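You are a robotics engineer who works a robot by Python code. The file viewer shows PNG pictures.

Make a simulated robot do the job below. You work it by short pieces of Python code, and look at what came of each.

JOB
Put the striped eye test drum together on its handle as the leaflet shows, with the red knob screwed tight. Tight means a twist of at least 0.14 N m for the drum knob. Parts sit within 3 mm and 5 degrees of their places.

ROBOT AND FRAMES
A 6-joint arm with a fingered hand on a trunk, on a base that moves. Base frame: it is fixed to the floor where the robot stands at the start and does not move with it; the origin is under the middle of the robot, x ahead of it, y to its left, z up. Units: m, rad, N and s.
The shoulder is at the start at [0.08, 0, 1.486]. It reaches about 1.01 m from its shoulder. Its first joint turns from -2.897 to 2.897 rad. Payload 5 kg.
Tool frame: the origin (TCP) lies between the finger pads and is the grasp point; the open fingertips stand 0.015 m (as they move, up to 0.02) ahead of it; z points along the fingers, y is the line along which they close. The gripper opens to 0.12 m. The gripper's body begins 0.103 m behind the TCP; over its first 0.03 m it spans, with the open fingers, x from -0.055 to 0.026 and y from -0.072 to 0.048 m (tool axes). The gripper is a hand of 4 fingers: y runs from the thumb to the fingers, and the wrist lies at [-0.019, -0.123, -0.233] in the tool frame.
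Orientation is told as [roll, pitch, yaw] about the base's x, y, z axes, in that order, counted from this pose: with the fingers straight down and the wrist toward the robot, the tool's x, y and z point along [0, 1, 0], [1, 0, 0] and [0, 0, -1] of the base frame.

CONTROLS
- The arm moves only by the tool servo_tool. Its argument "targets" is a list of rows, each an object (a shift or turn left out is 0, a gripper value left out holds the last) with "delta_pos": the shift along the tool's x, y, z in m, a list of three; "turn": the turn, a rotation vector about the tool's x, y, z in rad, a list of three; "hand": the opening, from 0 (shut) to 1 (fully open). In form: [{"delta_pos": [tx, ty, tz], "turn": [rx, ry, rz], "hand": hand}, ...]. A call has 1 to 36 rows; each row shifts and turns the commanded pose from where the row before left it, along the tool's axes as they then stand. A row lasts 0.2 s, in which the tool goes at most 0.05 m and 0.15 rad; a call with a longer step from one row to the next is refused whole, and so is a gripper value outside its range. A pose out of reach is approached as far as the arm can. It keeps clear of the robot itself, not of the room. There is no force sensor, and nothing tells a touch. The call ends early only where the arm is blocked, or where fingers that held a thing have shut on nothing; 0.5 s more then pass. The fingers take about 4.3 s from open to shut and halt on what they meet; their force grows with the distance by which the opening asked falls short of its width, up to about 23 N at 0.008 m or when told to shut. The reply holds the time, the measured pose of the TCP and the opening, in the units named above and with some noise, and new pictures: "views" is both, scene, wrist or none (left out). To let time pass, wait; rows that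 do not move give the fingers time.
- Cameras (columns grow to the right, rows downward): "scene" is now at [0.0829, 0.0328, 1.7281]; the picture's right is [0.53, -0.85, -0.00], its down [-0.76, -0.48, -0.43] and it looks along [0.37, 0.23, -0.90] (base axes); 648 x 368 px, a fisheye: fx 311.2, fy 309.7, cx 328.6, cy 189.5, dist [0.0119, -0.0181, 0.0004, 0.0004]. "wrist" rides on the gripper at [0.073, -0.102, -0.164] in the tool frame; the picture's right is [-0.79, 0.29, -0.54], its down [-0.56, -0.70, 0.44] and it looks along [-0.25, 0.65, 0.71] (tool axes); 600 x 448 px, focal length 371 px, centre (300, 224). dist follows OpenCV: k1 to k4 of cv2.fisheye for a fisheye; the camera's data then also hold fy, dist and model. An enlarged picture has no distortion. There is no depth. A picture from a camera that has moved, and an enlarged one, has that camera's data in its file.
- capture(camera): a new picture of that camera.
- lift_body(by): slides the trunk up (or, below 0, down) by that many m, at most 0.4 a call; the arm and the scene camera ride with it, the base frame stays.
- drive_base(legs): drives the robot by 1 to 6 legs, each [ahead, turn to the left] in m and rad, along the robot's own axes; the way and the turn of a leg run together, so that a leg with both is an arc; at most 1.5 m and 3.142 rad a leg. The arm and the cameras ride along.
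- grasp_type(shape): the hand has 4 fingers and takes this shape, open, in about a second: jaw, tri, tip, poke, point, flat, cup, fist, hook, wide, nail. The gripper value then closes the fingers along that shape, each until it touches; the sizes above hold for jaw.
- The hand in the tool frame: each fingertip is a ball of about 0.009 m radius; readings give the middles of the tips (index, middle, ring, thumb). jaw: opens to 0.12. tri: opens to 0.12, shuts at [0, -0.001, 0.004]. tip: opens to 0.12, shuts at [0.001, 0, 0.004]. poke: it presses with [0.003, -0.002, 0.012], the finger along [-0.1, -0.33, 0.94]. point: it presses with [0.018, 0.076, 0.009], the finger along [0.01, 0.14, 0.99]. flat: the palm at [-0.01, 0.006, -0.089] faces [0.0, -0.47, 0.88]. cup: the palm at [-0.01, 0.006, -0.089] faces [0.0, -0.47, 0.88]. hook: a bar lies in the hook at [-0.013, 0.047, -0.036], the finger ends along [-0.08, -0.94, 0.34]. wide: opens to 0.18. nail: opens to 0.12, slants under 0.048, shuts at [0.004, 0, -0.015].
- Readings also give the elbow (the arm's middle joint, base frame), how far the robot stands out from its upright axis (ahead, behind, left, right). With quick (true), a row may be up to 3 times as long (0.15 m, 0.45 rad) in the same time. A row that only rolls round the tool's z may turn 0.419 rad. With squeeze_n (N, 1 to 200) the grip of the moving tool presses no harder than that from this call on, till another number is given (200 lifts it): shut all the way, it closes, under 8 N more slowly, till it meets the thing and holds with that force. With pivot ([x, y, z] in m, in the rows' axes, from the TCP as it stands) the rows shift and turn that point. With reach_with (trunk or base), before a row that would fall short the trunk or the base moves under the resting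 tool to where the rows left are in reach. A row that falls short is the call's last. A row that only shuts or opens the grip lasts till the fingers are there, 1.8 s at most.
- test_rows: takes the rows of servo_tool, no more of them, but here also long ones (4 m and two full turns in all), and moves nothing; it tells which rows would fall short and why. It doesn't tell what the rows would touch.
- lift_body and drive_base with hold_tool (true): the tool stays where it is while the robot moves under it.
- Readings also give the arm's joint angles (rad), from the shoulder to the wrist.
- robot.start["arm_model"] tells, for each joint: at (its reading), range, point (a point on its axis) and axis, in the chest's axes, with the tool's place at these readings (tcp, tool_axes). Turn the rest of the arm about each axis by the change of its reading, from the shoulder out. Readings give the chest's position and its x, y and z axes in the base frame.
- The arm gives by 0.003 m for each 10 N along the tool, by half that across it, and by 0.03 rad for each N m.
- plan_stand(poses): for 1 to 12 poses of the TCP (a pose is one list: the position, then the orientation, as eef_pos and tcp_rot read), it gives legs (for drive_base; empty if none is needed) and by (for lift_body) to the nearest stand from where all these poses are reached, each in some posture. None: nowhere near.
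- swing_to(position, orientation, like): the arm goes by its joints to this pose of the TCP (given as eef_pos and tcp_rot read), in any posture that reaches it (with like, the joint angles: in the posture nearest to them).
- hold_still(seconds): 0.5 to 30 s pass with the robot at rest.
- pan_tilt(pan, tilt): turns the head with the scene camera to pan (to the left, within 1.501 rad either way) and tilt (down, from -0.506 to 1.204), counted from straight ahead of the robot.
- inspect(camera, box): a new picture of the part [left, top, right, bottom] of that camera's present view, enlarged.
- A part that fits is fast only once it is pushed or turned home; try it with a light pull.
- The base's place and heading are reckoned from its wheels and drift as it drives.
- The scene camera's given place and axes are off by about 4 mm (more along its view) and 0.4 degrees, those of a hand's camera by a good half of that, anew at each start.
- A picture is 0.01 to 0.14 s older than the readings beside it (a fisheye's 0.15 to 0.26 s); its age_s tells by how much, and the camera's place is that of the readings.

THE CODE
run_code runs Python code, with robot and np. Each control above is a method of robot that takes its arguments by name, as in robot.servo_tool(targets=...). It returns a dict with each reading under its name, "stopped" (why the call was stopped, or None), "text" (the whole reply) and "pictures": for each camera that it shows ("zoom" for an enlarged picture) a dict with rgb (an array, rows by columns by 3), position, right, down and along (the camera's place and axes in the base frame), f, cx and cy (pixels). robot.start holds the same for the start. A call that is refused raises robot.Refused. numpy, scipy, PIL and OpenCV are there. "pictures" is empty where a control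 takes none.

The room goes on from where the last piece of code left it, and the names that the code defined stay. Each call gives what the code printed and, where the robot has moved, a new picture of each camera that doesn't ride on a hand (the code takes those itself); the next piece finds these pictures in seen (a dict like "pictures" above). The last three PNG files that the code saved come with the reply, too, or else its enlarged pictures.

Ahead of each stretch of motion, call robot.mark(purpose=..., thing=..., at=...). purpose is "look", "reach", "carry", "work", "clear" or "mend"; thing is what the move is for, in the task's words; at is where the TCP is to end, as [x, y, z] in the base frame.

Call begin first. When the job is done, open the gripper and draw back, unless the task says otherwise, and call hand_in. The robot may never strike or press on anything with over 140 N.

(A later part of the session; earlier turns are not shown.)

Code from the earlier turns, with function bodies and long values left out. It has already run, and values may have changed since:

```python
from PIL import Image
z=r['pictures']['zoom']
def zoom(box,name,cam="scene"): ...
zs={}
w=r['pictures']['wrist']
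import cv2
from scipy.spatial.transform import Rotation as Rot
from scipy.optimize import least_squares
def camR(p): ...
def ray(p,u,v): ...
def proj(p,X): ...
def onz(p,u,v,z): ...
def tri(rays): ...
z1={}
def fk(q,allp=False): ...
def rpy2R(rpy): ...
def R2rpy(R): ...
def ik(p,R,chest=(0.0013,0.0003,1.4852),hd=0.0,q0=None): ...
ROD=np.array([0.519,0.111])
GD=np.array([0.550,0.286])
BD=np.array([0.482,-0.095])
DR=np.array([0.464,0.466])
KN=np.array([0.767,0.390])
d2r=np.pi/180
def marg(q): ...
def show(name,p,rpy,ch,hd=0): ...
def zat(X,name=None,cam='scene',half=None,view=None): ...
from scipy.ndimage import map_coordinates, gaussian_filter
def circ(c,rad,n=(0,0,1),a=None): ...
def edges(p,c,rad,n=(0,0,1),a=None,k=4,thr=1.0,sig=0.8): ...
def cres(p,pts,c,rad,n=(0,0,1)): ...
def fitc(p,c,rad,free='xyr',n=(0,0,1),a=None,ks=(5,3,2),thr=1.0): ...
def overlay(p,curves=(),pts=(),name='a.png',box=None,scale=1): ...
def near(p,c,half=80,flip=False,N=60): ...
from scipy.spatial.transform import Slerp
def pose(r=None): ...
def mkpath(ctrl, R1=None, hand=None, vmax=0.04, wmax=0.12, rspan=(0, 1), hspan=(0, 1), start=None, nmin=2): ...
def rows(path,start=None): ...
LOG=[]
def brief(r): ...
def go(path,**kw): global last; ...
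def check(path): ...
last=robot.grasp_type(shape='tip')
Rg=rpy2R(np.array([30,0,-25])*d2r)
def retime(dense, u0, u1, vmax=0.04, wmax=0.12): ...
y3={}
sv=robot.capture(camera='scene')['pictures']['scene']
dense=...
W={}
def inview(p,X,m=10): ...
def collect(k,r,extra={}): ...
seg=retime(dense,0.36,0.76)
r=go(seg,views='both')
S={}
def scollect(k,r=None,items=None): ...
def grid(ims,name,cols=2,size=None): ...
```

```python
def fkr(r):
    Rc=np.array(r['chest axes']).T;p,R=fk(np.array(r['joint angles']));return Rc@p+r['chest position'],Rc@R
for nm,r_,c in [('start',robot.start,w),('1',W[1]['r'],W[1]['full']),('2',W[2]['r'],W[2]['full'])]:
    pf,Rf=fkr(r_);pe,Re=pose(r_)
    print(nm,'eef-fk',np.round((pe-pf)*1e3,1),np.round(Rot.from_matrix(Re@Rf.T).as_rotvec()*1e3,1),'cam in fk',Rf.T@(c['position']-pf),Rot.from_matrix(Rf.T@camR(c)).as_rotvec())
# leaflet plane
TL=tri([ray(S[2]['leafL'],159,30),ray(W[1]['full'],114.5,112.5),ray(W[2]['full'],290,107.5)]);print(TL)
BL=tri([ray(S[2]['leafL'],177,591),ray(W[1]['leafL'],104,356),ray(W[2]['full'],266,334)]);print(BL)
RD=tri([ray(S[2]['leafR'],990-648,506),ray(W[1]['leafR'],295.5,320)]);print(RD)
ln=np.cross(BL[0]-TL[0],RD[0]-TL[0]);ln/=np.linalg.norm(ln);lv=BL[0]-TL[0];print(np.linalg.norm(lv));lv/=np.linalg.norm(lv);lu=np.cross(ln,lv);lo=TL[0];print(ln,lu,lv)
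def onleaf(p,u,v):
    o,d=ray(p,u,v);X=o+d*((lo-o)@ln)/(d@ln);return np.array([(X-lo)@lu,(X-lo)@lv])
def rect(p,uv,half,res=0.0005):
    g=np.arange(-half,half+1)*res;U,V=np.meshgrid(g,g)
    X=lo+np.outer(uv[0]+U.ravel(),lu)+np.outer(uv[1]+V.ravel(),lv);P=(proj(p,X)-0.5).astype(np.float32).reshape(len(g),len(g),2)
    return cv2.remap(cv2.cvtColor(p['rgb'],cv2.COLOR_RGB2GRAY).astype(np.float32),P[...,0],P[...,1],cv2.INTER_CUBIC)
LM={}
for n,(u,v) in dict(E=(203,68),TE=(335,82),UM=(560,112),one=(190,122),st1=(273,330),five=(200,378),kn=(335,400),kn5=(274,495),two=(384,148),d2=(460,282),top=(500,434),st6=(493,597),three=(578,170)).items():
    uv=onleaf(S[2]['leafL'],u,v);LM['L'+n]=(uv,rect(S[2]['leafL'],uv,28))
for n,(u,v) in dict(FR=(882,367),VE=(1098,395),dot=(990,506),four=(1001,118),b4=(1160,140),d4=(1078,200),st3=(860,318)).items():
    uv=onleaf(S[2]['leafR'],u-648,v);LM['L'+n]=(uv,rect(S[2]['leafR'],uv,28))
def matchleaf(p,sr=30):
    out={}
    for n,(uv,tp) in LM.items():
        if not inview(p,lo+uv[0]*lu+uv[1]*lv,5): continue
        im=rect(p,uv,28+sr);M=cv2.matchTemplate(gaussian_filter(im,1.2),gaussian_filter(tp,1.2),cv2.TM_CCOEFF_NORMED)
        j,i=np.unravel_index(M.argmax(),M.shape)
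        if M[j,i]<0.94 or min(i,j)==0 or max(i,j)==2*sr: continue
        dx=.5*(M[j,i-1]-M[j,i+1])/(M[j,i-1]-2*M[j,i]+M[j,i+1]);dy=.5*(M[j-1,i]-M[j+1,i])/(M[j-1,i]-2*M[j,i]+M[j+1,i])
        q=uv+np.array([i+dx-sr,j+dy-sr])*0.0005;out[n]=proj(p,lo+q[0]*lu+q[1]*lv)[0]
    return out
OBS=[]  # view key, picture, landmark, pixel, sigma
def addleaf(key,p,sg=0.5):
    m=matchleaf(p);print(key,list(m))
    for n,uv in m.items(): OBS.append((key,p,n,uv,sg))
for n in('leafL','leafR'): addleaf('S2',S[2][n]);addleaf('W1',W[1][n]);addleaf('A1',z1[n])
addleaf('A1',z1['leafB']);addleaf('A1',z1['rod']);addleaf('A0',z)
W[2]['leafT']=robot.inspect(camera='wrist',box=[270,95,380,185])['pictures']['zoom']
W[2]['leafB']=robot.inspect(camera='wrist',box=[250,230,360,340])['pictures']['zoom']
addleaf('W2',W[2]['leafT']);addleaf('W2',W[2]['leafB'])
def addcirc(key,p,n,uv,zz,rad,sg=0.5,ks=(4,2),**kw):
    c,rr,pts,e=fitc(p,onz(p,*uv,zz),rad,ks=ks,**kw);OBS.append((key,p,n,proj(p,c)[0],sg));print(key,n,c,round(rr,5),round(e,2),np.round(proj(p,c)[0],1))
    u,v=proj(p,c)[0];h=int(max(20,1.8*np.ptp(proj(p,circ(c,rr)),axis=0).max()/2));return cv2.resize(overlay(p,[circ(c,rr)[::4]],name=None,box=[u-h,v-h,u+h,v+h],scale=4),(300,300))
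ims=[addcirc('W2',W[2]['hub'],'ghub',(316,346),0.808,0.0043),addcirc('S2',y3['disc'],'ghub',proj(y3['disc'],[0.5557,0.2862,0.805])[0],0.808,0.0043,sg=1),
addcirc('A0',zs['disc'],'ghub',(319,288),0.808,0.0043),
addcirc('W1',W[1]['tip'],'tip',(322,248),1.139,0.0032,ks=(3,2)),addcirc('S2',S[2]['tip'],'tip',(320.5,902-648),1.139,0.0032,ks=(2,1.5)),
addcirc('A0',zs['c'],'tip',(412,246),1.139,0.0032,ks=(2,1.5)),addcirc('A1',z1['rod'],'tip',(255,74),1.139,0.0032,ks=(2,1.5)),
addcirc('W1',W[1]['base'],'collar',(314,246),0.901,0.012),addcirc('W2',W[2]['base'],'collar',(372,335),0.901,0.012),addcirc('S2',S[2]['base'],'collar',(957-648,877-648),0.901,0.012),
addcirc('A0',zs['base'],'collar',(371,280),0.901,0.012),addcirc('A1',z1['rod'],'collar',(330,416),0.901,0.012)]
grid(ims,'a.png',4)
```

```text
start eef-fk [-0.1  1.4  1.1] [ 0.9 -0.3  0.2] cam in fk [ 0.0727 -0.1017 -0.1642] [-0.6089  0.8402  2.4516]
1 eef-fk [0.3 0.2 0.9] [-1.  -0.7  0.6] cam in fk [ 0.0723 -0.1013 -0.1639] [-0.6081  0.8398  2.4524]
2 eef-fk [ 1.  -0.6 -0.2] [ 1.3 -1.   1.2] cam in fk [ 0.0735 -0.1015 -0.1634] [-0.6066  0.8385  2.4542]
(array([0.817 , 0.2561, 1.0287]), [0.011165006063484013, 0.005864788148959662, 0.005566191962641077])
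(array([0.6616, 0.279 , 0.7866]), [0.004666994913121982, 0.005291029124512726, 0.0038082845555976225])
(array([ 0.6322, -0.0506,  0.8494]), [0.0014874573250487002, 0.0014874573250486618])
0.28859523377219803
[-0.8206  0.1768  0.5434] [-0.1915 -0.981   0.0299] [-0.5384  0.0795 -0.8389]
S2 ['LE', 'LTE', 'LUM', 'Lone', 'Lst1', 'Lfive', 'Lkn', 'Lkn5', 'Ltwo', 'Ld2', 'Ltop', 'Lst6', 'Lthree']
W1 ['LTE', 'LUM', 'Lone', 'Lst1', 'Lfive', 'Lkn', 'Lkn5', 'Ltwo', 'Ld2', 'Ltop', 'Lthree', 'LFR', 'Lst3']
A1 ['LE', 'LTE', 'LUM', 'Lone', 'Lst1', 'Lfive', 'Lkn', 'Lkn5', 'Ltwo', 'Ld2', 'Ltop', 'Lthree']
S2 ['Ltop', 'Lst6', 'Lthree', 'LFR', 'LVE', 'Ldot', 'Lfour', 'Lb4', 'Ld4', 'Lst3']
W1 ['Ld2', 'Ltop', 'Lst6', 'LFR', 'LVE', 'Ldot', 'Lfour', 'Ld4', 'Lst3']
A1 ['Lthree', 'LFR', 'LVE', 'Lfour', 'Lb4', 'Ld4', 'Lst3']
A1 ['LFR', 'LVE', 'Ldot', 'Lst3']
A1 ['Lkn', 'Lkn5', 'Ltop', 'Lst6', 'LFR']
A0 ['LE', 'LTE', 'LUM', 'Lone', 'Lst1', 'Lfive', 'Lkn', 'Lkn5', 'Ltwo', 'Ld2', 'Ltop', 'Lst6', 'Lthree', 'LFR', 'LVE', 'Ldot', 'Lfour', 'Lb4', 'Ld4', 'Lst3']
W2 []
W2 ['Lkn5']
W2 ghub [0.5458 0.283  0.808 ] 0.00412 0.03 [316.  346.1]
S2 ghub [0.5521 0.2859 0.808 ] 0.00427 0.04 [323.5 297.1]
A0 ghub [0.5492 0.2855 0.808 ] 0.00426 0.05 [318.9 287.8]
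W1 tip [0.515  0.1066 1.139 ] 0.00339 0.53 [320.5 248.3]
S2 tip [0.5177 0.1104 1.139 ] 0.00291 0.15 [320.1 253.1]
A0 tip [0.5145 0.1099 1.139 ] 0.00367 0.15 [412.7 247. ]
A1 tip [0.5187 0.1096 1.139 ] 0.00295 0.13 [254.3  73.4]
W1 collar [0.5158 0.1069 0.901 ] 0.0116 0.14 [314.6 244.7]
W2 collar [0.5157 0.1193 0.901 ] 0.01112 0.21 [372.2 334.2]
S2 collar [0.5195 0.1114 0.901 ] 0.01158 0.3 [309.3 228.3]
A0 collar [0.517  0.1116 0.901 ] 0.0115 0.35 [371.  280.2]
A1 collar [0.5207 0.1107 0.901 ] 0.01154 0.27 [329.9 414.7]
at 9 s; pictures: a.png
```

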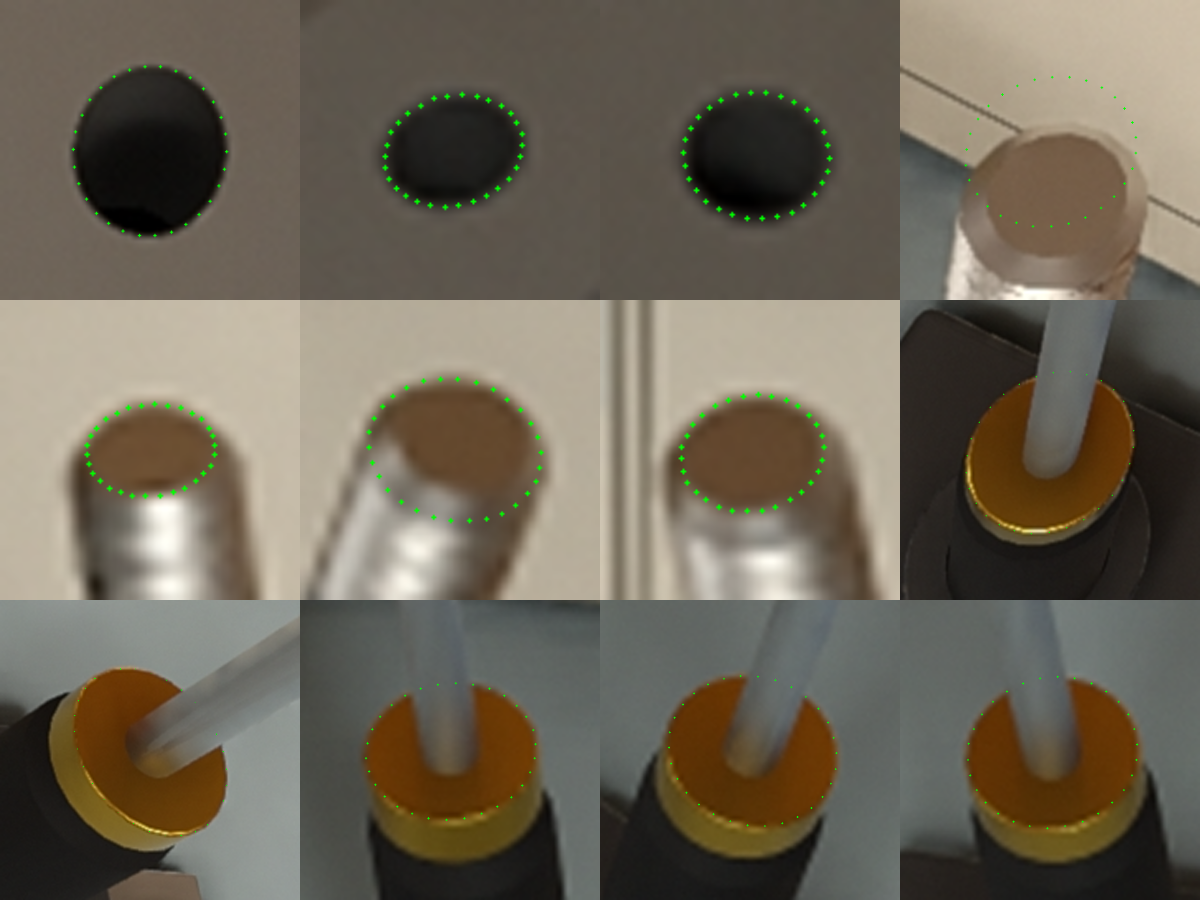

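```python
OBS=[o for o in OBS if not(o[2]=='tip' and o[0] in('W1','A0')) and not(o[0]=='W2' and o[2][0]=='L')]
ims=[addcirc('W1',W[1]['tip'],'tip',(322,258.5),1.139,0.0028,ks=(3,2))]
def addleaf(key,p,sg=0.5,sr=60):
    m=matchleaf(p,sr);print(key,list(m))
    for n,uv in m.items(): OBS.append((key,p,n,uv,sg))
addleaf('W2',W[2]['leafT']);addleaf('W2',W[2]['leafB']);addleaf('W2',W[2]['leafL'])
def redblob(p,X,rad=110):
    im=p['rgb'].astype(float);m=((im[...,0]>1.9*im[...,1])&(im[...,0]>1.9*im[...,2])&(im[...,0]>55)).astype(np.uint8)
    m=cv2.morphologyEx(m,cv2.MORPH_CLOSE,np.ones((5,5),np.uint8))
    n,lab,st,ce=cv2.connectedComponentsWithStats(m);u=proj(p,np.array(X))[0]
    k=min([i for i in range(1,n) if st[i,4]>100],key=lambda i:np.linalg.norm(ce[i]-u))
    cs=cv2.findContours((lab==k).astype(np.uint8),cv2.RETR_EXTERNAL,cv2.CHAIN_APPROX_NONE)[0][0];M=cv2.moments(cv2.convexHull(cs))
    return np.array([M['m10'],M['m01']])/M['m00']+0.5
for key,p in [('W1',W[1]['knob']),('W2',W[2]['knob']),('S3',y3['knob']),('A1',z1['knob']),('A0',zs['knob'])]:
    uv=redblob(p,[*KN,0.785]);OBS.append((key,p,'knob',uv,0.8));print(key,uv)
OBS=[(('S3',)+o[1:]) if o[1] is y3['disc'] else o for o in OBS]
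addleaf('S3',y3['rod']);addleaf('S3',y3['tip']);addleaf('S3',y3['disc'])
OBS+= [('W1',W[1]['base'],'scrL',np.array([160.5,245]),1.5),('W2',W[2]['base'],'scrL',np.array([34,420]),1.5),('S2',S[2]['base'],'scrL',np.array([861.5-648,1010-648]),1.5),('A0',zs['base'],'scrL',np.array([220,321.5]),1.5),
('W0',w,'TR',np.array([78.5,282]),1),('S2',S[2]['leafR'],'TR',np.array([1227-648,49]),1.5),('A0',z,'TR',np.array([568,353]),1.5),('A1',z1['leafR'],'TR',np.array([576,148]),1.5)]
addleaf('W0',w)
def adj(p,d,dw=None,df=0):
    # d: mount error (shift, turn) in the camera's axes; dw: error of this view in the base frame
    R=camR(p);pos=p['position']+R@d[:3];R=R@Rot.from_rotvec(d[3:6]).as_matrix()
    if dw is not None: pos=pos+dw[:3];R=Rot.from_rotvec(dw[3:]).as_matrix()@R
    q=dict(p);q.update(position=pos,right=R[:,0],down=R[:,1],along=R[:,2]);q['f']=p['f']*(1+df)
    if 'fy' in p: q['fy']=p['fy']*(1+df)
    return q
def bundle(extra=None,sf=0.0003,verbose=True):
    keys=sorted({o[0] for o in OBS});names=sorted({o[2] for o in OBS});names=[n for n in names if len({o[0] for o in OBS if o[2]==n})>1]
    ob=[o for o in OBS if o[2] in names]
    X0=np.array([tri([ray(o[1],*o[3]) for o in ob if o[2]==n])[0] for n in names])
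    ki=np.array([keys.index(o[0]) for o in ob]);ni=np.array([names.index(o[2]) for o in ob]);ci=np.array([o[0][0] in 'WV' for o in ob]).astype(int)
    Rr=np.array([camR(o[1]) for o in ob]);Pp=np.array([o[1]['position'] for o in ob]);F=np.array([o[1]['f'] for o in ob]);Cc=np.array([[o[1]['cx'],o[1]['cy']] for o in ob]);UV=np.array([o[3] for o in ob]);SG=np.array([o[4] for o in ob])
    st=np.array([1 if (o[0][0]=='A' or o[0]=='W0') else 2 if o[0][0] in 'VB' else 0 for o in ob])
    nk=len(keys)
    def un(x): return x[:12].reshape(2,6),x[12:14],x[14:20].reshape(2,3),x[20:20+6*nk].reshape(nk,6),x[20+6*nk:].reshape(-1,3)
    def rep(x):
        m,df,b,dv,X=un(x);bb=np.vstack([np.zeros(3),b])[st]
        pos=Pp+np.einsum('nij,nj->ni',Rr,m[ci,:3])+dv[ki,:3];R=Rot.from_rotvec(dv[:,3:]).as_matrix()[ki]@Rr@Rot.from_rotvec(m[:,3:]).as_matrix()[ci]
        Xw=X[ni];dX=Xw-[*ROD,0];Xw=Xw+np.c_[bb[:,0]-bb[:,2]*dX[:,1],bb[:,1]+bb[:,2]*dX[:,0],0*bb[:,0]]
        c=np.einsum('ni,nij->nj',Xw-pos,R);return (c[:,:2]/c[:,2:]*(F*(1+df[ci]))[:,None]+Cc-UV)
    def f(x):
        m,df,b,dv,X=un(x);e=rep(x)/SG[:,None];e=e/(1+(e**2).sum(1,keepdims=True)/9)**0.4
        D=dict(zip(names,X))
        ex=[(D['tip']-D['collar'])[:2]/0.0002]
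        if extra: ex+=extra(D,m)
        return np.r_[e.ravel(),m[0]/[.004,.004,.008,.007,.007,.007],m[1]/[.0025,.0025,.004,.004,.004,.004],df/sf,(b/[.01,.01,.015]).ravel(),(dv/[.0005,.0005,.0005,.0008,.0008,.0008]).ravel(),np.concatenate([np.atleast_1d(a) for a in ex])]
    s=least_squares(f,np.r_[np.zeros(20+6*nk),X0.ravel()],x_scale=0.001,max_nfev=40);m,df,b,dv,X=un(s.x);sd=un(np.sqrt(np.diag(np.linalg.inv(s.jac.T@s.jac))));e=rep(s.x)
    if verbose:
        print('cost',round(s.cost,1),len(s.fun));print('scene',np.round(m[0]*1e3,1),'+-',np.round(sd[0][0]*1e3,1));print('wrist',np.round(m[1]*1e3,1),'+-',np.round(sd[0][1]*1e3,1));print('df',df,'base',b.ravel())
        for i,k in enumerate(keys): print(' ',k,(ki==i).sum(),np.round(dv[i]*1e3,1),'rms',np.round(np.sqrt((e[ki==i]**2).mean()),2))
        for i,n in enumerate(names):
            if n[0]!='L': print(' ',n,X[i],np.round(sd[4][i]*1e3,1))
        print([(o[0],o[2],np.round(ee,1).tolist()) for o,ee in zip(ob,e) if np.linalg.norm(ee)>2])
    return dict(m=m,df=df,b=b,dv=dict(zip(keys,dv)),X=dict(zip(names,X)))
B=bundle();B2=bundle(sf=0.01)
```

```text
W1 tip [0.5133 0.1056 1.139 ] 0.00278 0.11 [322.2 261.1]
W2 ['LTE', 'Lone']
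W2 ['Lkn5']
W2 ['Lkn5', 'Lst6']
W1 [ 64.4315 252.6899]
W2 [314.181  252.9964]
S3 [331.8183 323.3981]
A1 [341.6847 335.7527]
A0 [321.7973 329.4661]
S3 ['Lst1', 'Lfive', 'Lkn', 'Lkn5', 'Ld2', 'Ltop', 'Lst6', 'LFR', 'Lst3']
S3 ['LUM', 'Lone', 'Lst1', 'Lfive', 'Lkn', 'Lkn5', 'Ltwo', 'Ld2', 'Ltop', 'Lst6', 'Lthree', 'LFR', 'Lst3']
S3 ['Lkn5']
W0 []
cost 137.6 354
scene [ 1.2  1.6  9.8 -7.   3.  -3.7] +- [1.5 1.8 2.5 1.5 1.2 1.5]
wrist [-0.7 -1.  -2.2 -0.2  2.1 -2.1] +- [1.3 1.4 3.2 1.3 1.3 1.4]
df [0. 0.] base [ 0.0009 -0.0006 -0.0012 -0.      0.     -0.    ]
  A0 25 [ 0.   0.  -0.   0.2 -0.2 -0.2] rms 0.21
  A1 32 [ 0.   0.1  0.1 -0.   0.4  0.4] rms 0.22
  S2 27 [-0.1 -0.  -0.1 -0.  -0.1  0.2] rms 0.18
  S3 25 [ 0.  -0.1 -0.  -0.   0.1 -0.4] rms 23.69
  W0 1 [-0.1 -0.1 -0.  -0.1  0.1 -0. ] rms 0.41
  W1 26 [-0.   0.2  0.   0.1 -0.4 -0.2] rms 0.11
  W2 9 [ 0.1 -0.1  0.  -0.1  0.3  0.3] rms 10.57
  TR [ 0.7472 -0.1594  1.0242] [3.  1.9 4. ]
  collar [0.519  0.108  0.8838] [2.1 1.4 3.7]
  ghub [0.5489 0.2815 0.7925] [2.2 1.4 4. ]
  knob [0.7671 0.3877 0.7675] [2.8 1.6 4.3]
  scrL [0.528  0.1645 0.7657] [2.2 1.4 4.1]
  tip [0.519  0.108  1.1227] [2.1 1.4 3.3]
[('W2', 'Lst6', [-35.3, -27.6]), ('S3', 'Ld2', [-40.0, 44.6]), ('S3', 'LUM', [46.8, 67.0]), ('S3', 'Lone', [62.2, 77.4]), ('S3', 'LFR', [-52.8, 34.2]), ('S3', 'Lkn5', [11.8, 61.9])]
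cost 137.6 354
scene [ 1.3  1.6  9.2 -7.   3.  -3.6] +- [1.6 1.9 3.6 1.5 1.2 1.6]
wrist [-0.6 -1.  -2.1 -0.3  1.9 -2.1] +- [1.4 1.4 3.3 1.4 1.7 1.4]
df [0.001  0.0006] base [ 0.0009 -0.0006 -0.0011 -0.     -0.     -0.    ]
  A0 25 [ 0.   0.  -0.   0.1 -0.2 -0.2] rms 0.2
  A1 32 [ 0.   0.1  0.1 -0.   0.5  0.4] rms 0.22
  S2 27 [-0.1 -0.  -0.1 -0.  -0.2  0.2] rms 0.18
  S3 25 [ 0.  -0.1 -0.  -0.   0.  -0.4] rms 23.69
  W0 1 [-0.1 -0.1 -0.  -0.1  0.1 -0. ] rms 0.42
  W1 26 [ 0.   0.2  0.   0.2 -0.4 -0.2] rms 0.11
  W2 9 [ 0.1 -0.1  0.  -0.1  0.3  0.3] rms 10.57
  TR [ 0.7475 -0.1595  1.0238] [3.2 2.  4.4]
  collar [0.5192 0.108  0.8836] [2.2 1.4 3.9]
  ghub [0.549  0.2814 0.7923] [2.3 1.4 4.2]
  knob [0.7673 0.3876 0.7672] [3.  1.6 4.6]
  scrL [0.5282 0.1645 0.7655] [2.3 1.5 4.4]
  tip [0.5192 0.108  1.1225] [2.2 1.4 3.5]
[('W2', 'Lst6', [-35.3, -27.6]), ('S3', 'Ld2', [-40.0, 44.6]), ('S3', 'LUM', [46.8, 67.0]), ('S3', 'Lone', [62.2, 77.4]), ('S3', 'LFR', [-52.7, 34.2]), ('S3', 'Lkn5', [11.8, 61.9])]
at 9 s; pictures: none, as the robot has not moved
```

```python
def cam(key,p,B_=None):
    B_=B_ or B;c=int(key[0] in 'WV');return adj(p,B_['m'][c],B_['dv'].get(key),B_['df'][c])
def prune(th=6):
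    global OBS
    keep=[]
    for o in OBS:
        if o[2] in B['X'] and o[0][0] in 'SW' and o[0]!='W0' and np.linalg.norm(proj(cam(o[0],o[1]),B['X'][o[2]])[0]-o[3])>th: print('drop',o[0],o[2]);continue
        keep.append(o)
    OBS=keep
prune()
def tipsw(r):
    p,R=pose(r);return p+np.array(r['fingertips'])@R.T
W[2]['ftip']=zat(tipsw(last)[0],None,'wrist',50,W[2]['full'])
def ball(p,C,rad=0.009): return circ(C,rad,np.array(C)-p['position'])[::3]
ims=[]
for key,p,r_,idx in [('W2',W[2]['ftip'],W[2]['r'],0),('W1',W[1]['leafR'],W[1]['r'],0),('W0',w,robot.start,0),('A1',z1['hand'],robot.start,0),('A1',z1['hand'],robot.start,3),('W2',W[2]['hub'],W[2]['r'],3)]:
    pc=cam(key,p);tp=tipsw(r_);u,v=proj(pc,tp[idx])[0];h=int(1.3*np.ptp(proj(pc,ball(pc,tp[idx])),axis=0).max())
    im=overlay(pc,[ball(pc,t) for t in tp],name=None,box=[u-h,v-h,u+h,v+h],scale=200/h);ims.append(im)
grid(ims,'a.png',3)
```

```text
drop W2 Lst6
drop S3 Ld2
drop S3 LUM
drop S3 Lone
drop S3 LFR
drop S3 Lkn5
at 9 s; pictures: a.png
```

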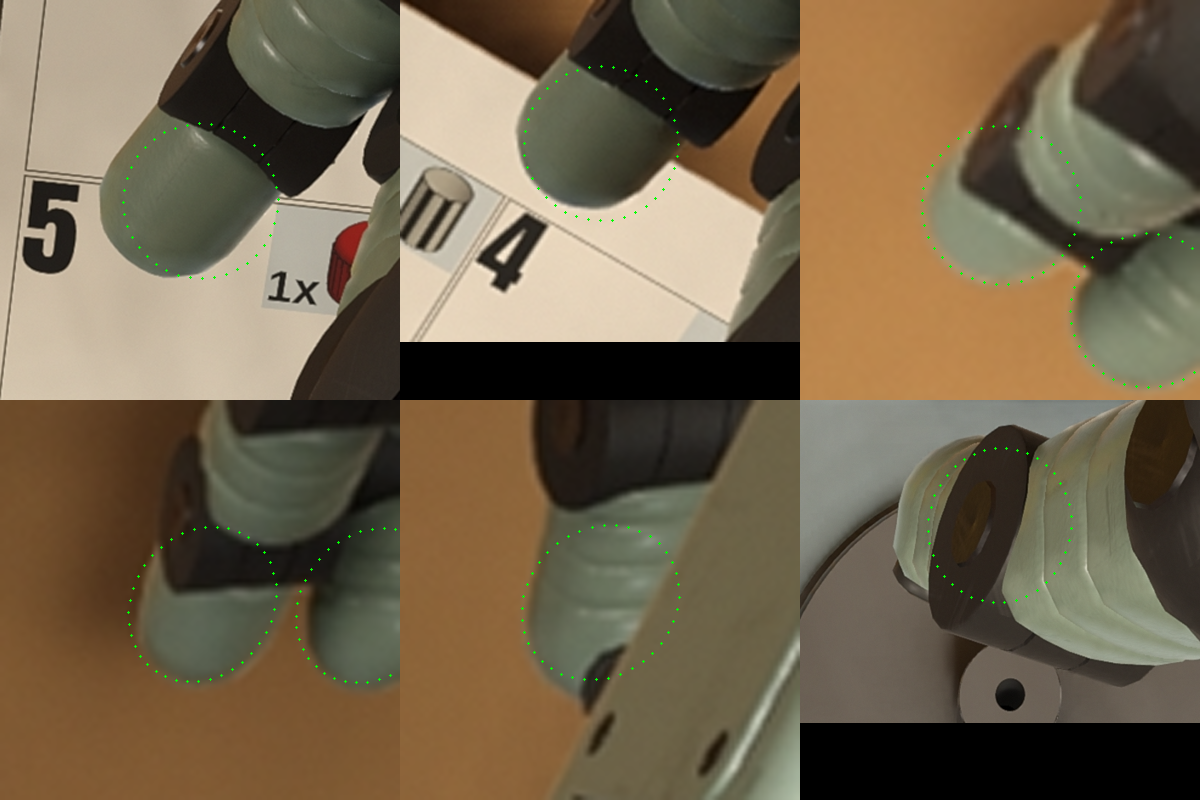

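```python
COFF=np.array([0.0728,-0.1017,-0.1638]);CROT=Rot.from_rotvec([-0.608,0.8393,2.453]).as_matrix()
def posec(p):
    R=camR(p)@CROT.T;return p['position']-R@COFF,R
def fitball(pc,C,ang,half=65,rad=0.0084,ks=(22,8,3)):
    # ang: direction of the finger's end in the picture (deg, x right, y down)
    C=np.array(C,float);n=C-pc['position'];n/=np.linalg.norm(n);e1=np.cross(n,[0,1,0.]);e1/=np.linalg.norm(e1);e2=np.cross(n,e1);x=np.array([0,0,rad])
    a=np.linspace(0,2*np.pi,180,endpoint=False);P=proj(pc,circ(C,rad,n,a))-proj(pc,C);a=a[np.cos(np.arctan2(P[:,1],P[:,0])-ang*d2r)>np.cos(half*d2r)]
    for k in ks:
        pts=edges(pc,C+x[0]*e1+x[1]*e2,x[2],n,a,k)
        s=least_squares(lambda x:np.r_[cres(pc,pts,C+x[0]*e1+x[1]*e2,x[2],n),(x[2]-rad)/0.0002],x,loss='soft_l1',f_scale=0.5,x_scale=.001);x=s.x
    print('ball shift',np.round(x*1e3,2),np.median(np.abs(s.fun)))
    return C+x[0]*e1+x[1]*e2,x[2]
FT=[];ims=[]
for key,p,r_,wp,wk,idx,ang,ks in [('W2',W[2]['ftip'],W[2]['r'],W[2]['full'],'W2',0,125,(16,6,3)),('W1',W[1]['leafR'],W[1]['r'],W[1]['full'],'W1',0,125,(8,4,2)),('W0',w,robot.start,w,'W0',0,120,(3,2)),('W0',w,robot.start,w,'W0',1,120,(3,2)),('A1',z1['hand'],robot.start,w,'W0',0,105,(4,2)),('A1',z1['hand'],robot.start,w,'W0',1,105,(4,2))]:
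    pc=cam(key,p);P,R=posec(wp);C0=P+R@np.array(r_['fingertips'][idx]);C,rad=fitball(pc,C0,ang,ks=ks)
    FT.append((key,p,wk,C0,proj(pc,C)[0]))
    u,v=proj(pc,C)[0];h=int(1.0*np.ptp(proj(pc,ball(pc,C)),axis=0).max());ims.append(overlay(pc,[ball(pc,C,rad)],name=None,box=[u-h,v-h,u+h,v+h],scale=150/h))
grid(ims,'a.png',3)
def extra(D,m):
    out=[]
    for key,p,wk,C0,uv in FT:
        o,d=ray(adj(p,m[int(key[0] in 'WV')]),*uv);out.append(np.cross(C0-o,d)/(0.0006 if key[0] in 'WV' else 0.0012))
    return out
B=bundle(extra)
```

```text
ball shift [ 0.41 -1.73  8.69] 0.38575556997703975
ball shift [ 0.78 -2.21  8.49] 0.0893611430251349
ball shift [-0.44 -1.08  8.37] 0.040701410954723516
ball shift [-0.75 -1.03  8.38] 0.014834238845138402
ball shift [-0.63 -0.68  8.41] 0.11211913644173144
ball shift [-1.26 -0.28  8.4 ] 0.02303542494654662
cost 17.0 360
scene [ 1.7  1.4  8.9 -7.3  3.1 -4. ] +- [1.3 1.4 1.8 1.5 1.1 1.4]
wrist [ 0.6 -0.5 -3.8 -0.2  2.2 -2.5] +- [0.4 0.4 2.2 1.3 1.2 1.4]
df [-0.  0.] base [ 0.0014 -0.0005 -0.0011  0.      0.      0.    ]
  A0 25 [-0.1 -0.  -0.   0.1 -0.  -0.3] rms 0.21
  A1 32 [ 0.1  0.1  0.  -0.1  0.4  0.4] rms 0.22
  S2 27 [-0.1 -0.1 -0.1 -0.1 -0.1  0.1] rms 0.18
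  S3 20 [-0.  -0.2 -0.  -0.1  0.1 -0.5] rms 0.09
  W0 1 [-0. -0. -0. -0.  0. -0.] rms 0.17
  W1 26 [-0.   0.4 -0.2  0.3 -0.3 -0.2] rms 0.12
  W2 8 [ 0.2 -0.1  0.2 -0.2  0.1  0.4] rms 0.21
  TR [ 0.7461 -0.16    1.0254] [2.4 1.2 2.7]
  collar [0.5176 0.1071 0.8857] [1.6 0.8 2.2]
  ghub [0.5474 0.2803 0.7945] [1.7 0.8 2.5]
  knob [0.7652 0.3864 0.7695] [2.2 1.  2.9]
  scrL [0.5266 0.1635 0.7678] [1.7 0.8 2.7]
  tip [0.5176 0.1072 1.1243] [1.6 0.7 1.9]
[]
at 9 s; pictures: a.png
```

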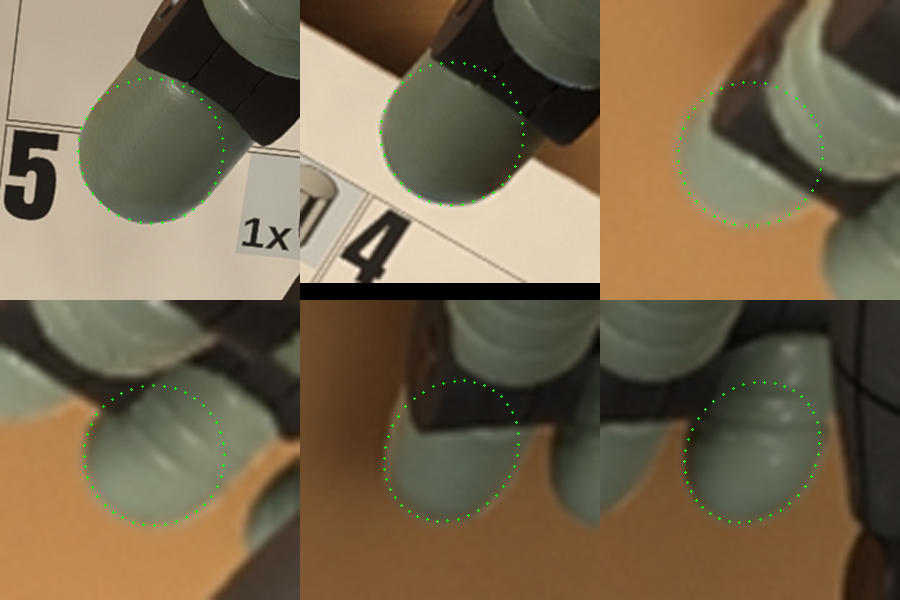

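```python
pose_eef=pose
def pose(r=None):
    if r is not None: return np.array(r['eef_pos'],float), rpy2R(r['tcp_rot'])
    return posec(robot.capture(camera='wrist')['pictures']['wrist'])
def go(path,**kw):
    global last
    r=robot.servo_tool(targets=rows(path),**kw);last=r;LOG.append(r);brief(r)
    p,R=pose();print('  by cam',p,'err mm',np.round((p-path[-1][0])*1000,1),'mrad',np.round(Rot.from_matrix(R@path[-1][1].T).as_rotvec()*1e3,1))
    if r['stopped']: print(r['text'])
    return r
GH=B['X']['ghub'].copy();ROD=B['X']['tip'][:2].copy();KN=B['X']['knob'][:2].copy()
Pg=GH+[0,0,-0.0085]-Rg@np.array([0,0,0.0045])
pth=mkpath([Pg+[0,0,0.15],Pg+[0,0,0.045]],Rg,hand=0.42,rspan=(0,0.5));check(pth)
r=go(pth,views='wrist')
collect(3,r,dict(disc=([*GH[:2],0.77],150)))
f=W[3]['full'];W[3]['ftip']=zat(tipsw(last)[0],None,'wrist',50,f)
pc=cam('W3',f)
overlay(pc,[circ(GH,0.015),circ(GH-[0,0,0.03],0.075)],name='a.png',scale=2)
```

```text
rows 9 maxerr 0.0000 minmarg 0.76 maxdq 0.14 q end [-0.39  0.48  0.    0.86 -0.33 -0.57  1.22]
t 11.2 stop None pos [0.5464, 0.2786, 0.8356] rpy [ 30.08   0.06 -25.1 ] w 0.0503 
  q [-0.393, 0.48, 0.0, 0.857, -0.333, -0.569, 1.222] chest [-0.2027, -0.0006, 1.4862] [1.0, 0.0023, 0.0] 
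  tips [[0.0002, 0.0352, 0.0061], [-0.0118, -0.0041, -0.0564], [-0.0315, -0.0083, -0.0661], [0.0002, -0.0344, 0.0037]]
  by cam [0.5473 0.2786 0.8355] err mm [0.9 0.3 0.6] mrad [ 3.1 -1.5 -0.7]
3 ['r', 'full', 'knob', 'leafL', 'disc']
at 11 s; pictures: scene, a.png
```

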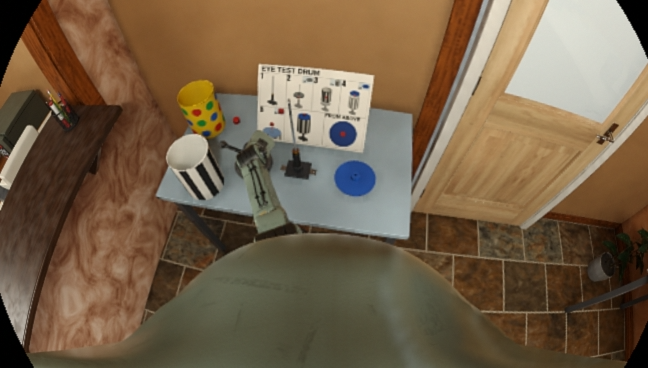

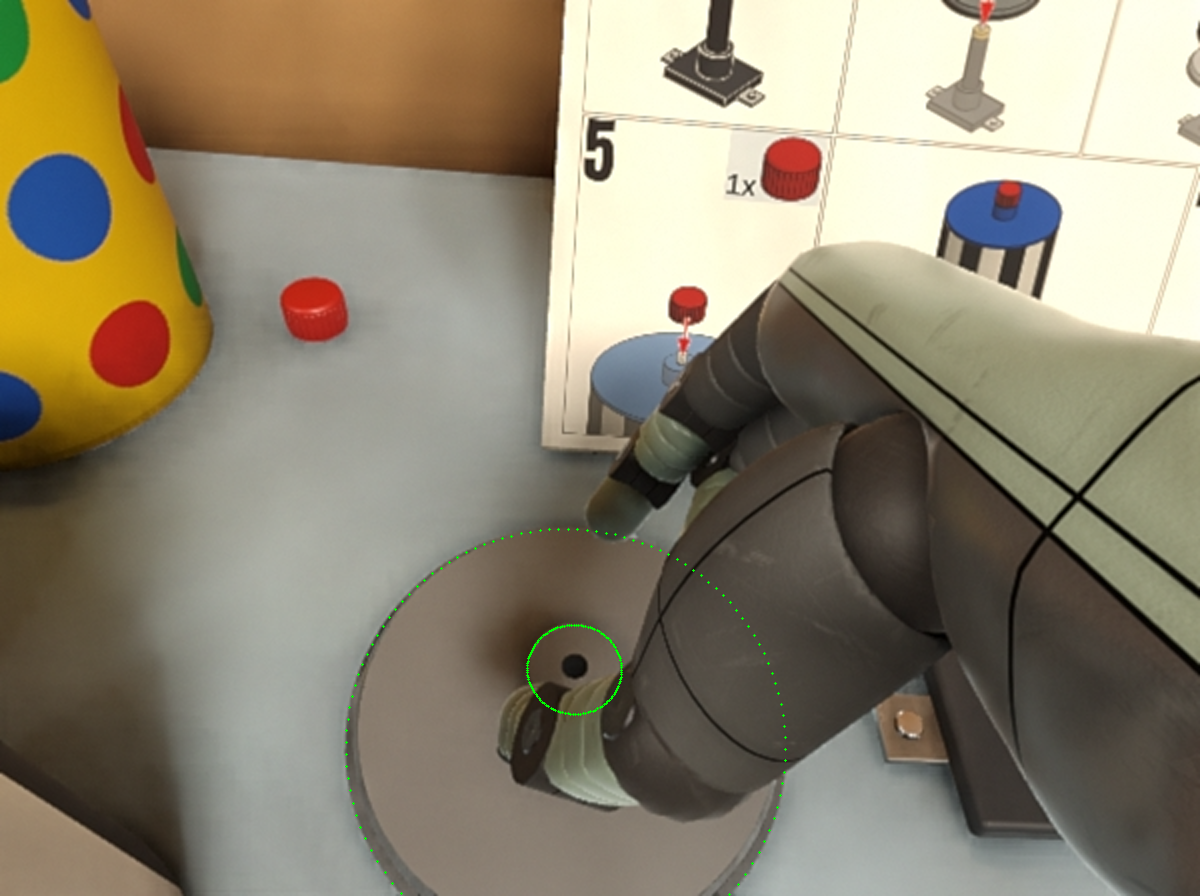

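```python
def addleaf(key,p,sg=0.5,sr=14):
    m=matchleaf2(cam(key,p),sr);print(key,list(m))
    for n,uv in m.items(): OBS.append((key,p,n,uv,sg))
# leaflet plane and templates anew in the fitted frame
LX=np.array([v for k,v in B['X'].items() if k[0]=='L']);lo=LX.mean(0);ln=np.linalg.svd(LX-lo)[2][2];ln*=np.sign(ln[2]);lu=np.cross([0,0,1],ln);lu/=np.linalg.norm(lu);lv=np.cross(lu,ln);print('plane res',np.abs((LX-lo)@ln).max())
LM={}
for o in OBS:
    if o[0]=='S2' and o[2][0]=='L' and o[2] not in LM:
        pc=cam('S2',o[1]);uv=onleaf(pc,*o[3]);LM[o[2]]=(uv,rect(pc,uv,28))
def matchleaf2(p,sr):
    m=matchleaf(p,sr);H,Wd=p['rgb'].shape[:2]
    return {n:u for n,u in m.items() if all(inview(p,lo+(LM[n][0][0]+a)*lu+(LM[n][0][1]+b)*lv,0) for a in(-.012,.012) for b in(-.012,.012))}
W[3]['hub']=zat(GH,None,'wrist',50,f)
ims=[addcirc('W3',W[3]['hub'],'ghub',proj(W[3]['hub'],onz(f,287.3,333,0.8))[0],0.7945,0.0043)]
OBS.append(('W3',W[3]['knob'],'knob',redblob(W[3]['knob'],[*KN,0.77]),1.2))
W[3]['l1']=robot.inspect(camera='wrist',box=[270,0,450,180])['pictures']['zoom'];W[3]['l2']=robot.inspect(camera='wrist',box=[420,0,600,150])['pictures']['zoom']
addleaf('W3',W[3]['l1']);addleaf('W3',W[3]['l2'])
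def addft(key,p,r_,wp,idx,ang,ks=(12,5,3)):
    pc=cam(key,p);P,R=posec(wp);C0=P+R@np.array(r_['fingertips'][idx]);C,rad=fitball(pc,C0,ang,ks=ks)
    FT.append((key,p,key,C0,proj(pc,C)[0]))
    u,v=proj(pc,C)[0];h=int(1.0*np.ptp(proj(pc,ball(pc,C)),axis=0).max());return overlay(pc,[ball(pc,C,rad)],name=None,box=[u-h,v-h,u+h,v+h],scale=150/h)
ims.append(addft('W3',W[3]['ftip'],last,f,0,125))
scollect(3,items=dict(tip=([*ROD,1.1],27),leafR=([0.70,-0.04,0.9],42)));addleaf('S4',S[3]['tip']);addleaf('S4',S[3]['leafR'])
B=bundle(extra);GH=B['X']['ghub'].copy()
pc=cam('W3',W[3]['hub']);print(fitc(pc,GH,0.015,a=near(pc,GH,100,True))[::3],fitc(pc,GH,0.015,a=near(pc,GH,100,True))[1],fitc(pc,GH,0.0043)[1])
grid(ims,'a.png',2);Image.fromarray(W[3]['hub']['rgb']).save('b.png')
```

```text
plane res 0.001479715857445689
W3 ghub [0.5487 0.2813 0.7945] 0.00429 0.06 [293.1 215.6]
W3 ['Lst1', 'Lfive', 'Lkn', 'Lkn5']
W3 ['Ltop']
ball shift [-0.56  0.43  8.41] 0.3256378241953404
S4 ['Lst1', 'Lfive', 'Lkn', 'Lkn5', 'Ltwo', 'Ld2', 'Ltop', 'Lst6', 'Lthree', 'Lst3']
S4 ['Ltop', 'Lst6', 'Lthree', 'LFR', 'LVE', 'Ldot', 'Lfour', 'Lb4', 'Ld4', 'Lst3']
cost 22.9 429
scene [ 1.3  1.4  9.3 -6.8  3.1 -3.6] +- [1.2 1.3 1.7 1.3 1.  1.3]
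wrist [ 0.5 -0.6 -4.3 -0.   2.5 -2. ] +- [0.4 0.4 2.1 1.2 1.2 1.2]
df [ 0. -0.] base [ 0.0017 -0.0007 -0.0015  0.     -0.     -0.    ]
  A0 25 [ 0.  -0.1  0.  -0.  -0.3 -0.3] rms 0.21
  A1 32 [0.  0.1 0.1 0.  0.4 0.3] rms 0.22
  S2 27 [-0.1 -0.  -0.1  0.  -0.1  0.2] rms 0.19
  S3 20 [-0.  -0.1 -0.   0.1  0.1 -0.4] rms 0.1
  S4 20 [ 0.1 -0.  -0.1 -0.1  0.1 -0.1] rms 0.12
  W0 1 [-0. -0. -0. -0.  0. -0.] rms 0.11
  W1 26 [-0.1  0.4 -0.1  0.4 -0.3  0.2] rms 0.18
  W2 8 [ 0.1 -0.2  0.6 -0.4  0.   0.5] rms 0.22
  W3 7 [ 0.1 -0.1 -0.4  0.   0.3 -0.6] rms 0.22
  TR [ 0.7458 -0.1594  1.0259] [2.3 1.1 2.5]
  collar [0.5172 0.1075 0.887 ] [1.4 0.7 1.8]
  ghub [0.5469 0.2804 0.7961] [1.5 0.6 2. ]
  knob [0.7642 0.3863 0.7716] [1.8 0.7 2.1]
  scrL [0.5261 0.1639 0.7695] [1.5 0.7 2.2]
  tip [0.5172 0.1075 1.1252] [1.4 0.6 1.7]
[]
(array([0.5468, 0.2805, 0.7961]), 0.41931862504190687) 0.014928641168330016 0.004322609076102887
at 11 s; pictures: a.png, b.png
```

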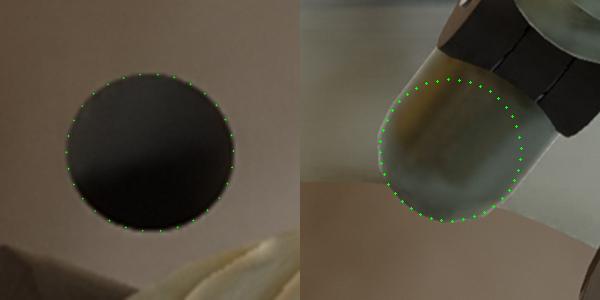

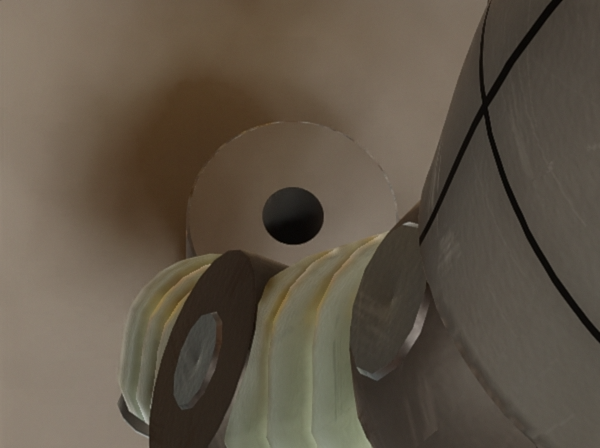

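```python
Pg=GH+[0,0,-0.0088]-Rg@np.array([0.0002,0,0.0048])
pth=mkpath([Pg],Rg,vmax=0.018)+[(Pg,Rg,0.0),(Pg,Rg,0.0)]
r=go(pth,views='wrist',squeeze_n=15)
f=r['pictures']['wrist'];W[4]=dict(r=r,full=f,hub=zat(GH,'b.png','wrist',50,f),disc=zat(GH-[0,0,.025],None,'wrist',150,f))
overlay(cam('W4',W[4]['disc']),[circ(GH,0.015),circ(GH-[0,0,0.03],0.075)],name='a.png',scale=2)
```

```text
t 14.5 stop None pos [0.5456, 0.2774, 0.7921] rpy [ 30.02   0.06 -24.98] w 0.0224 
  q [-0.394, 0.567, 0.0, 0.56, -0.503, -0.379, 1.41] chest [-0.2022, -0.0009, 1.4849] [1.0, 0.0023, -0.0002] 
  tips [[0.0008, 0.0189, 0.0047], [-0.0106, -0.0038, -0.0647], [-0.0337, -0.0073, -0.0742], [0.0007, -0.0229, 0.003]]
  by cam [0.5465 0.2782 0.7912] err mm [ 0.6  0.1 -0.1] mrad [ 0.9 -0.2 -3.6]
at 14 s; pictures: scene, b.png, a.png
```

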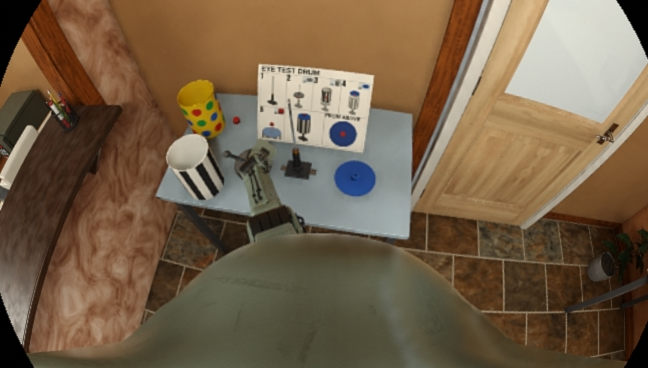

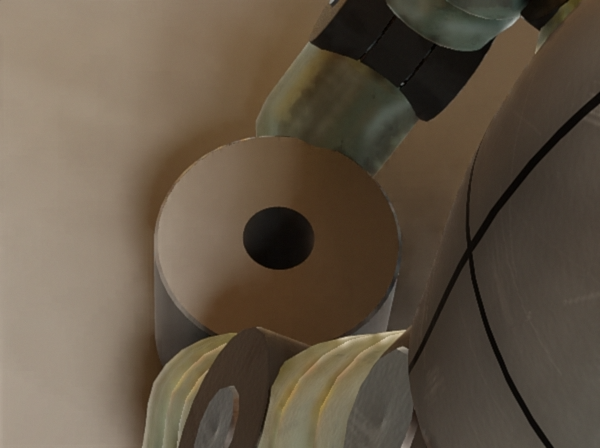

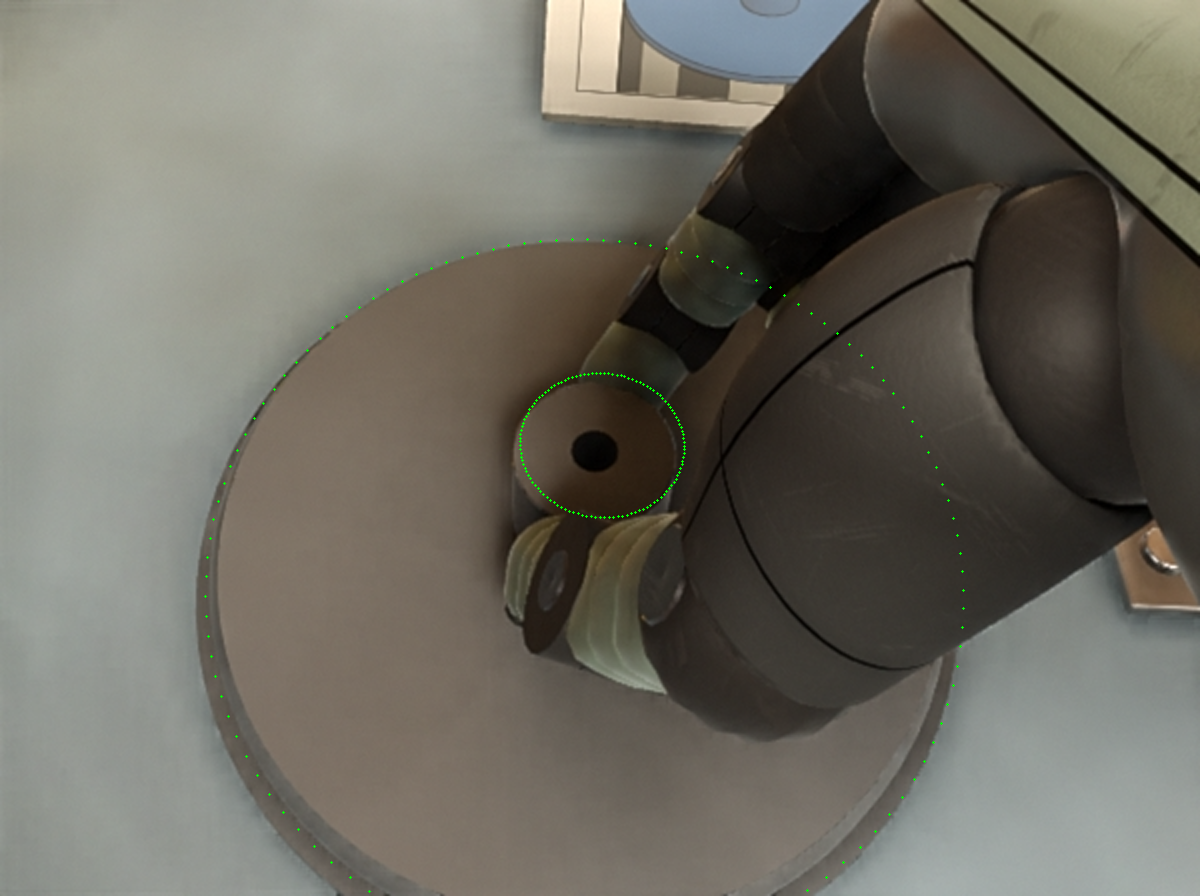

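```python
def nrm(t): n=np.array([t[0],t[1],1.0]);return n/np.linalg.norm(n)
def tofull(p,uv): return (np.asarray(uv)-[p['cx'],p['cy']])/p['f']*370.9+[300,224]
from matplotlib.path import Path as MP
```

```text
Traceback (most recent call last):
  File "code24", line 4, in <module>
    from matplotlib.path import Path as MP
ModuleNotFoundError: No module named 'matplotlib'
at 14 s; pictures: none, as the robot has not moved
```

```python
def nrm(t): n=np.array([t[0],t[1],1.0]);return n/np.linalg.norm(n)
def tofull(p,uv): return (np.asarray(uv)-[p['cx'],p['cy']])/p['f']*370.9+[300,224]
HANDPOLY=tofull(W[4]['disc'],np.array([[570,375],[690,170],[880,-10],[1500,-10],[1500,520],[1140,530],[950,665],[860,720],[770,755],[690,730],[650,700],[520,670],[492,600],[500,530],[560,505],[680,500],[690,400],[640,372]])/2).astype(np.float32)
def vis(p,c,rad,n,poly,a=None):
    if a is None: a=np.linspace(0,2*np.pi,180,endpoint=False)
    if poly is None: return a
    P=tofull(p,proj(p,circ(c,rad,n,a)));return a[np.array([cv2.pointPolygonTest(poly,(float(u),float(v)),False)<0 for u,v in P])]
GM=dict(hole=[0.0043,0.0],hub=[0.0149,0.0],boss=[0.0700,-0.022],fl=[0.075,-0.030],bot=[0.075,-0.034],foot=[0.015,-0.022])
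def fitdisc(specs,c,t=(0,0),M=GM,free=(),ks=(8,4,2.5),fixt=False,verbose=True):
    # specs: (picture, circle name, angle selector(p,c), mask polygon, sigma)
    x=np.r_[c,t,[M[a][b] for a,b in free]]
    def mod(x):
        m={k:list(v) for k,v in M.items()}
        for (a,b),v in zip(free,x[5:]): m[a][b]=v
        return m
    for k in ks:
        n=nrm(x[3:5]);m=mod(x);E=[]
        for p,nm,sel,poly,sg in specs:
            cc=x[:3]+n*m[nm][1];a=vis(p,cc,m[nm][0],n,poly,sel(p,cc) if sel else None)
            E.append(edges(p,cc,m[nm][0],n,a,k if nm=='hole' else min(k,4),thr=0.8) if len(a) else np.zeros((0,2)))
        def f(x,split=False):
            n=nrm(x[3:5]);m=mod(x);o=[cres(p,e,x[:3]+n*m[nm][1],m[nm][0],n)/sg for (p,nm,sel,poly,sg),e in zip(specs,E) if len(e)]
            if split: return o
            return np.concatenate(o+[(x[3:5]-t)/(1e-6 if fixt else 1.0)])
        s=least_squares(f,x,loss='soft_l1',f_scale=0.5,x_scale=0.001);x=s.x
    if verbose: print('c',np.round(x[:3],5),'tilt deg',np.round(x[3:5]/d2r,2),'free',np.round(x[5:]*1e3,2),[(len(o),round(float(np.median(np.abs(o))),2)) for o in f(x,True)])
    return x[:3],x[3:5],mod(x),E
far=lambda h:(lambda p,c:near(p,c,h,True,N=120))
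nea=lambda h:(lambda p,c:near(p,c,h,False,N=120))
ph=cam('W4',W[4]['hub']);pd=cam('W4',W[4]['disc'])
c0=fitc(ph,onz(ph,279,238,GH[2]),0.0043)[0];print(c0)
sp=[(ph,'hole',None,None,1),(pd,'boss',None,HANDPOLY,1),(pd,'fl',nea(125),HANDPOLY,1)]
c,t,m,E=fitdisc(sp,c0,free=[('hole',0),('boss',0),('boss',1),('fl',1)],fixt=True)
overlay(pd,[circ(c+[0,0,m[k][1]],m[k][0])[::3] for k in('boss','fl')],E[1:],scale=2)
ph3=cam('W3',W[3]['hub']);pd3=cam('W3',W[3]['disc'])
sp3=[(ph3,'hole',None,None,1),(pd3,'boss',None,HANDPOLY,1),(pd3,'fl',nea(125),HANDPOLY,1)]
c3,t3,m3,E=fitdisc(sp3,GH,free=[('hole',0),('boss',0),('boss',1),('fl',1)],fixt=True)
GM.update(m);fitdisc(sp3,GH);fitdisc(sp,c0);
```

```text
[0.5452 0.2821 0.7961]
c [0.5451 0.2821 0.7962] tilt deg [0. 0.] free [  4.32  69.52 -22.15 -30.42] [(180, 0.05), (101, 0.2), (65, 0.26)]
c [0.5469 0.2804 0.7962] tilt deg [0. 0.] free [  4.32  69.59 -21.18 -30.26] [(180, 0.05), (82, 0.55), (60, 0.15)]
c [0.5467 0.2805 0.7966] tilt deg [-0.31  0.14] free [] [(180, 0.11), (84, 0.29), (59, 0.17)]
c [0.5451 0.2821 0.7963] tilt deg [-0.02  0.09] free [] [(180, 0.05), (102, 0.22), (65, 0.21)]
at 14 s; pictures: a.png
```

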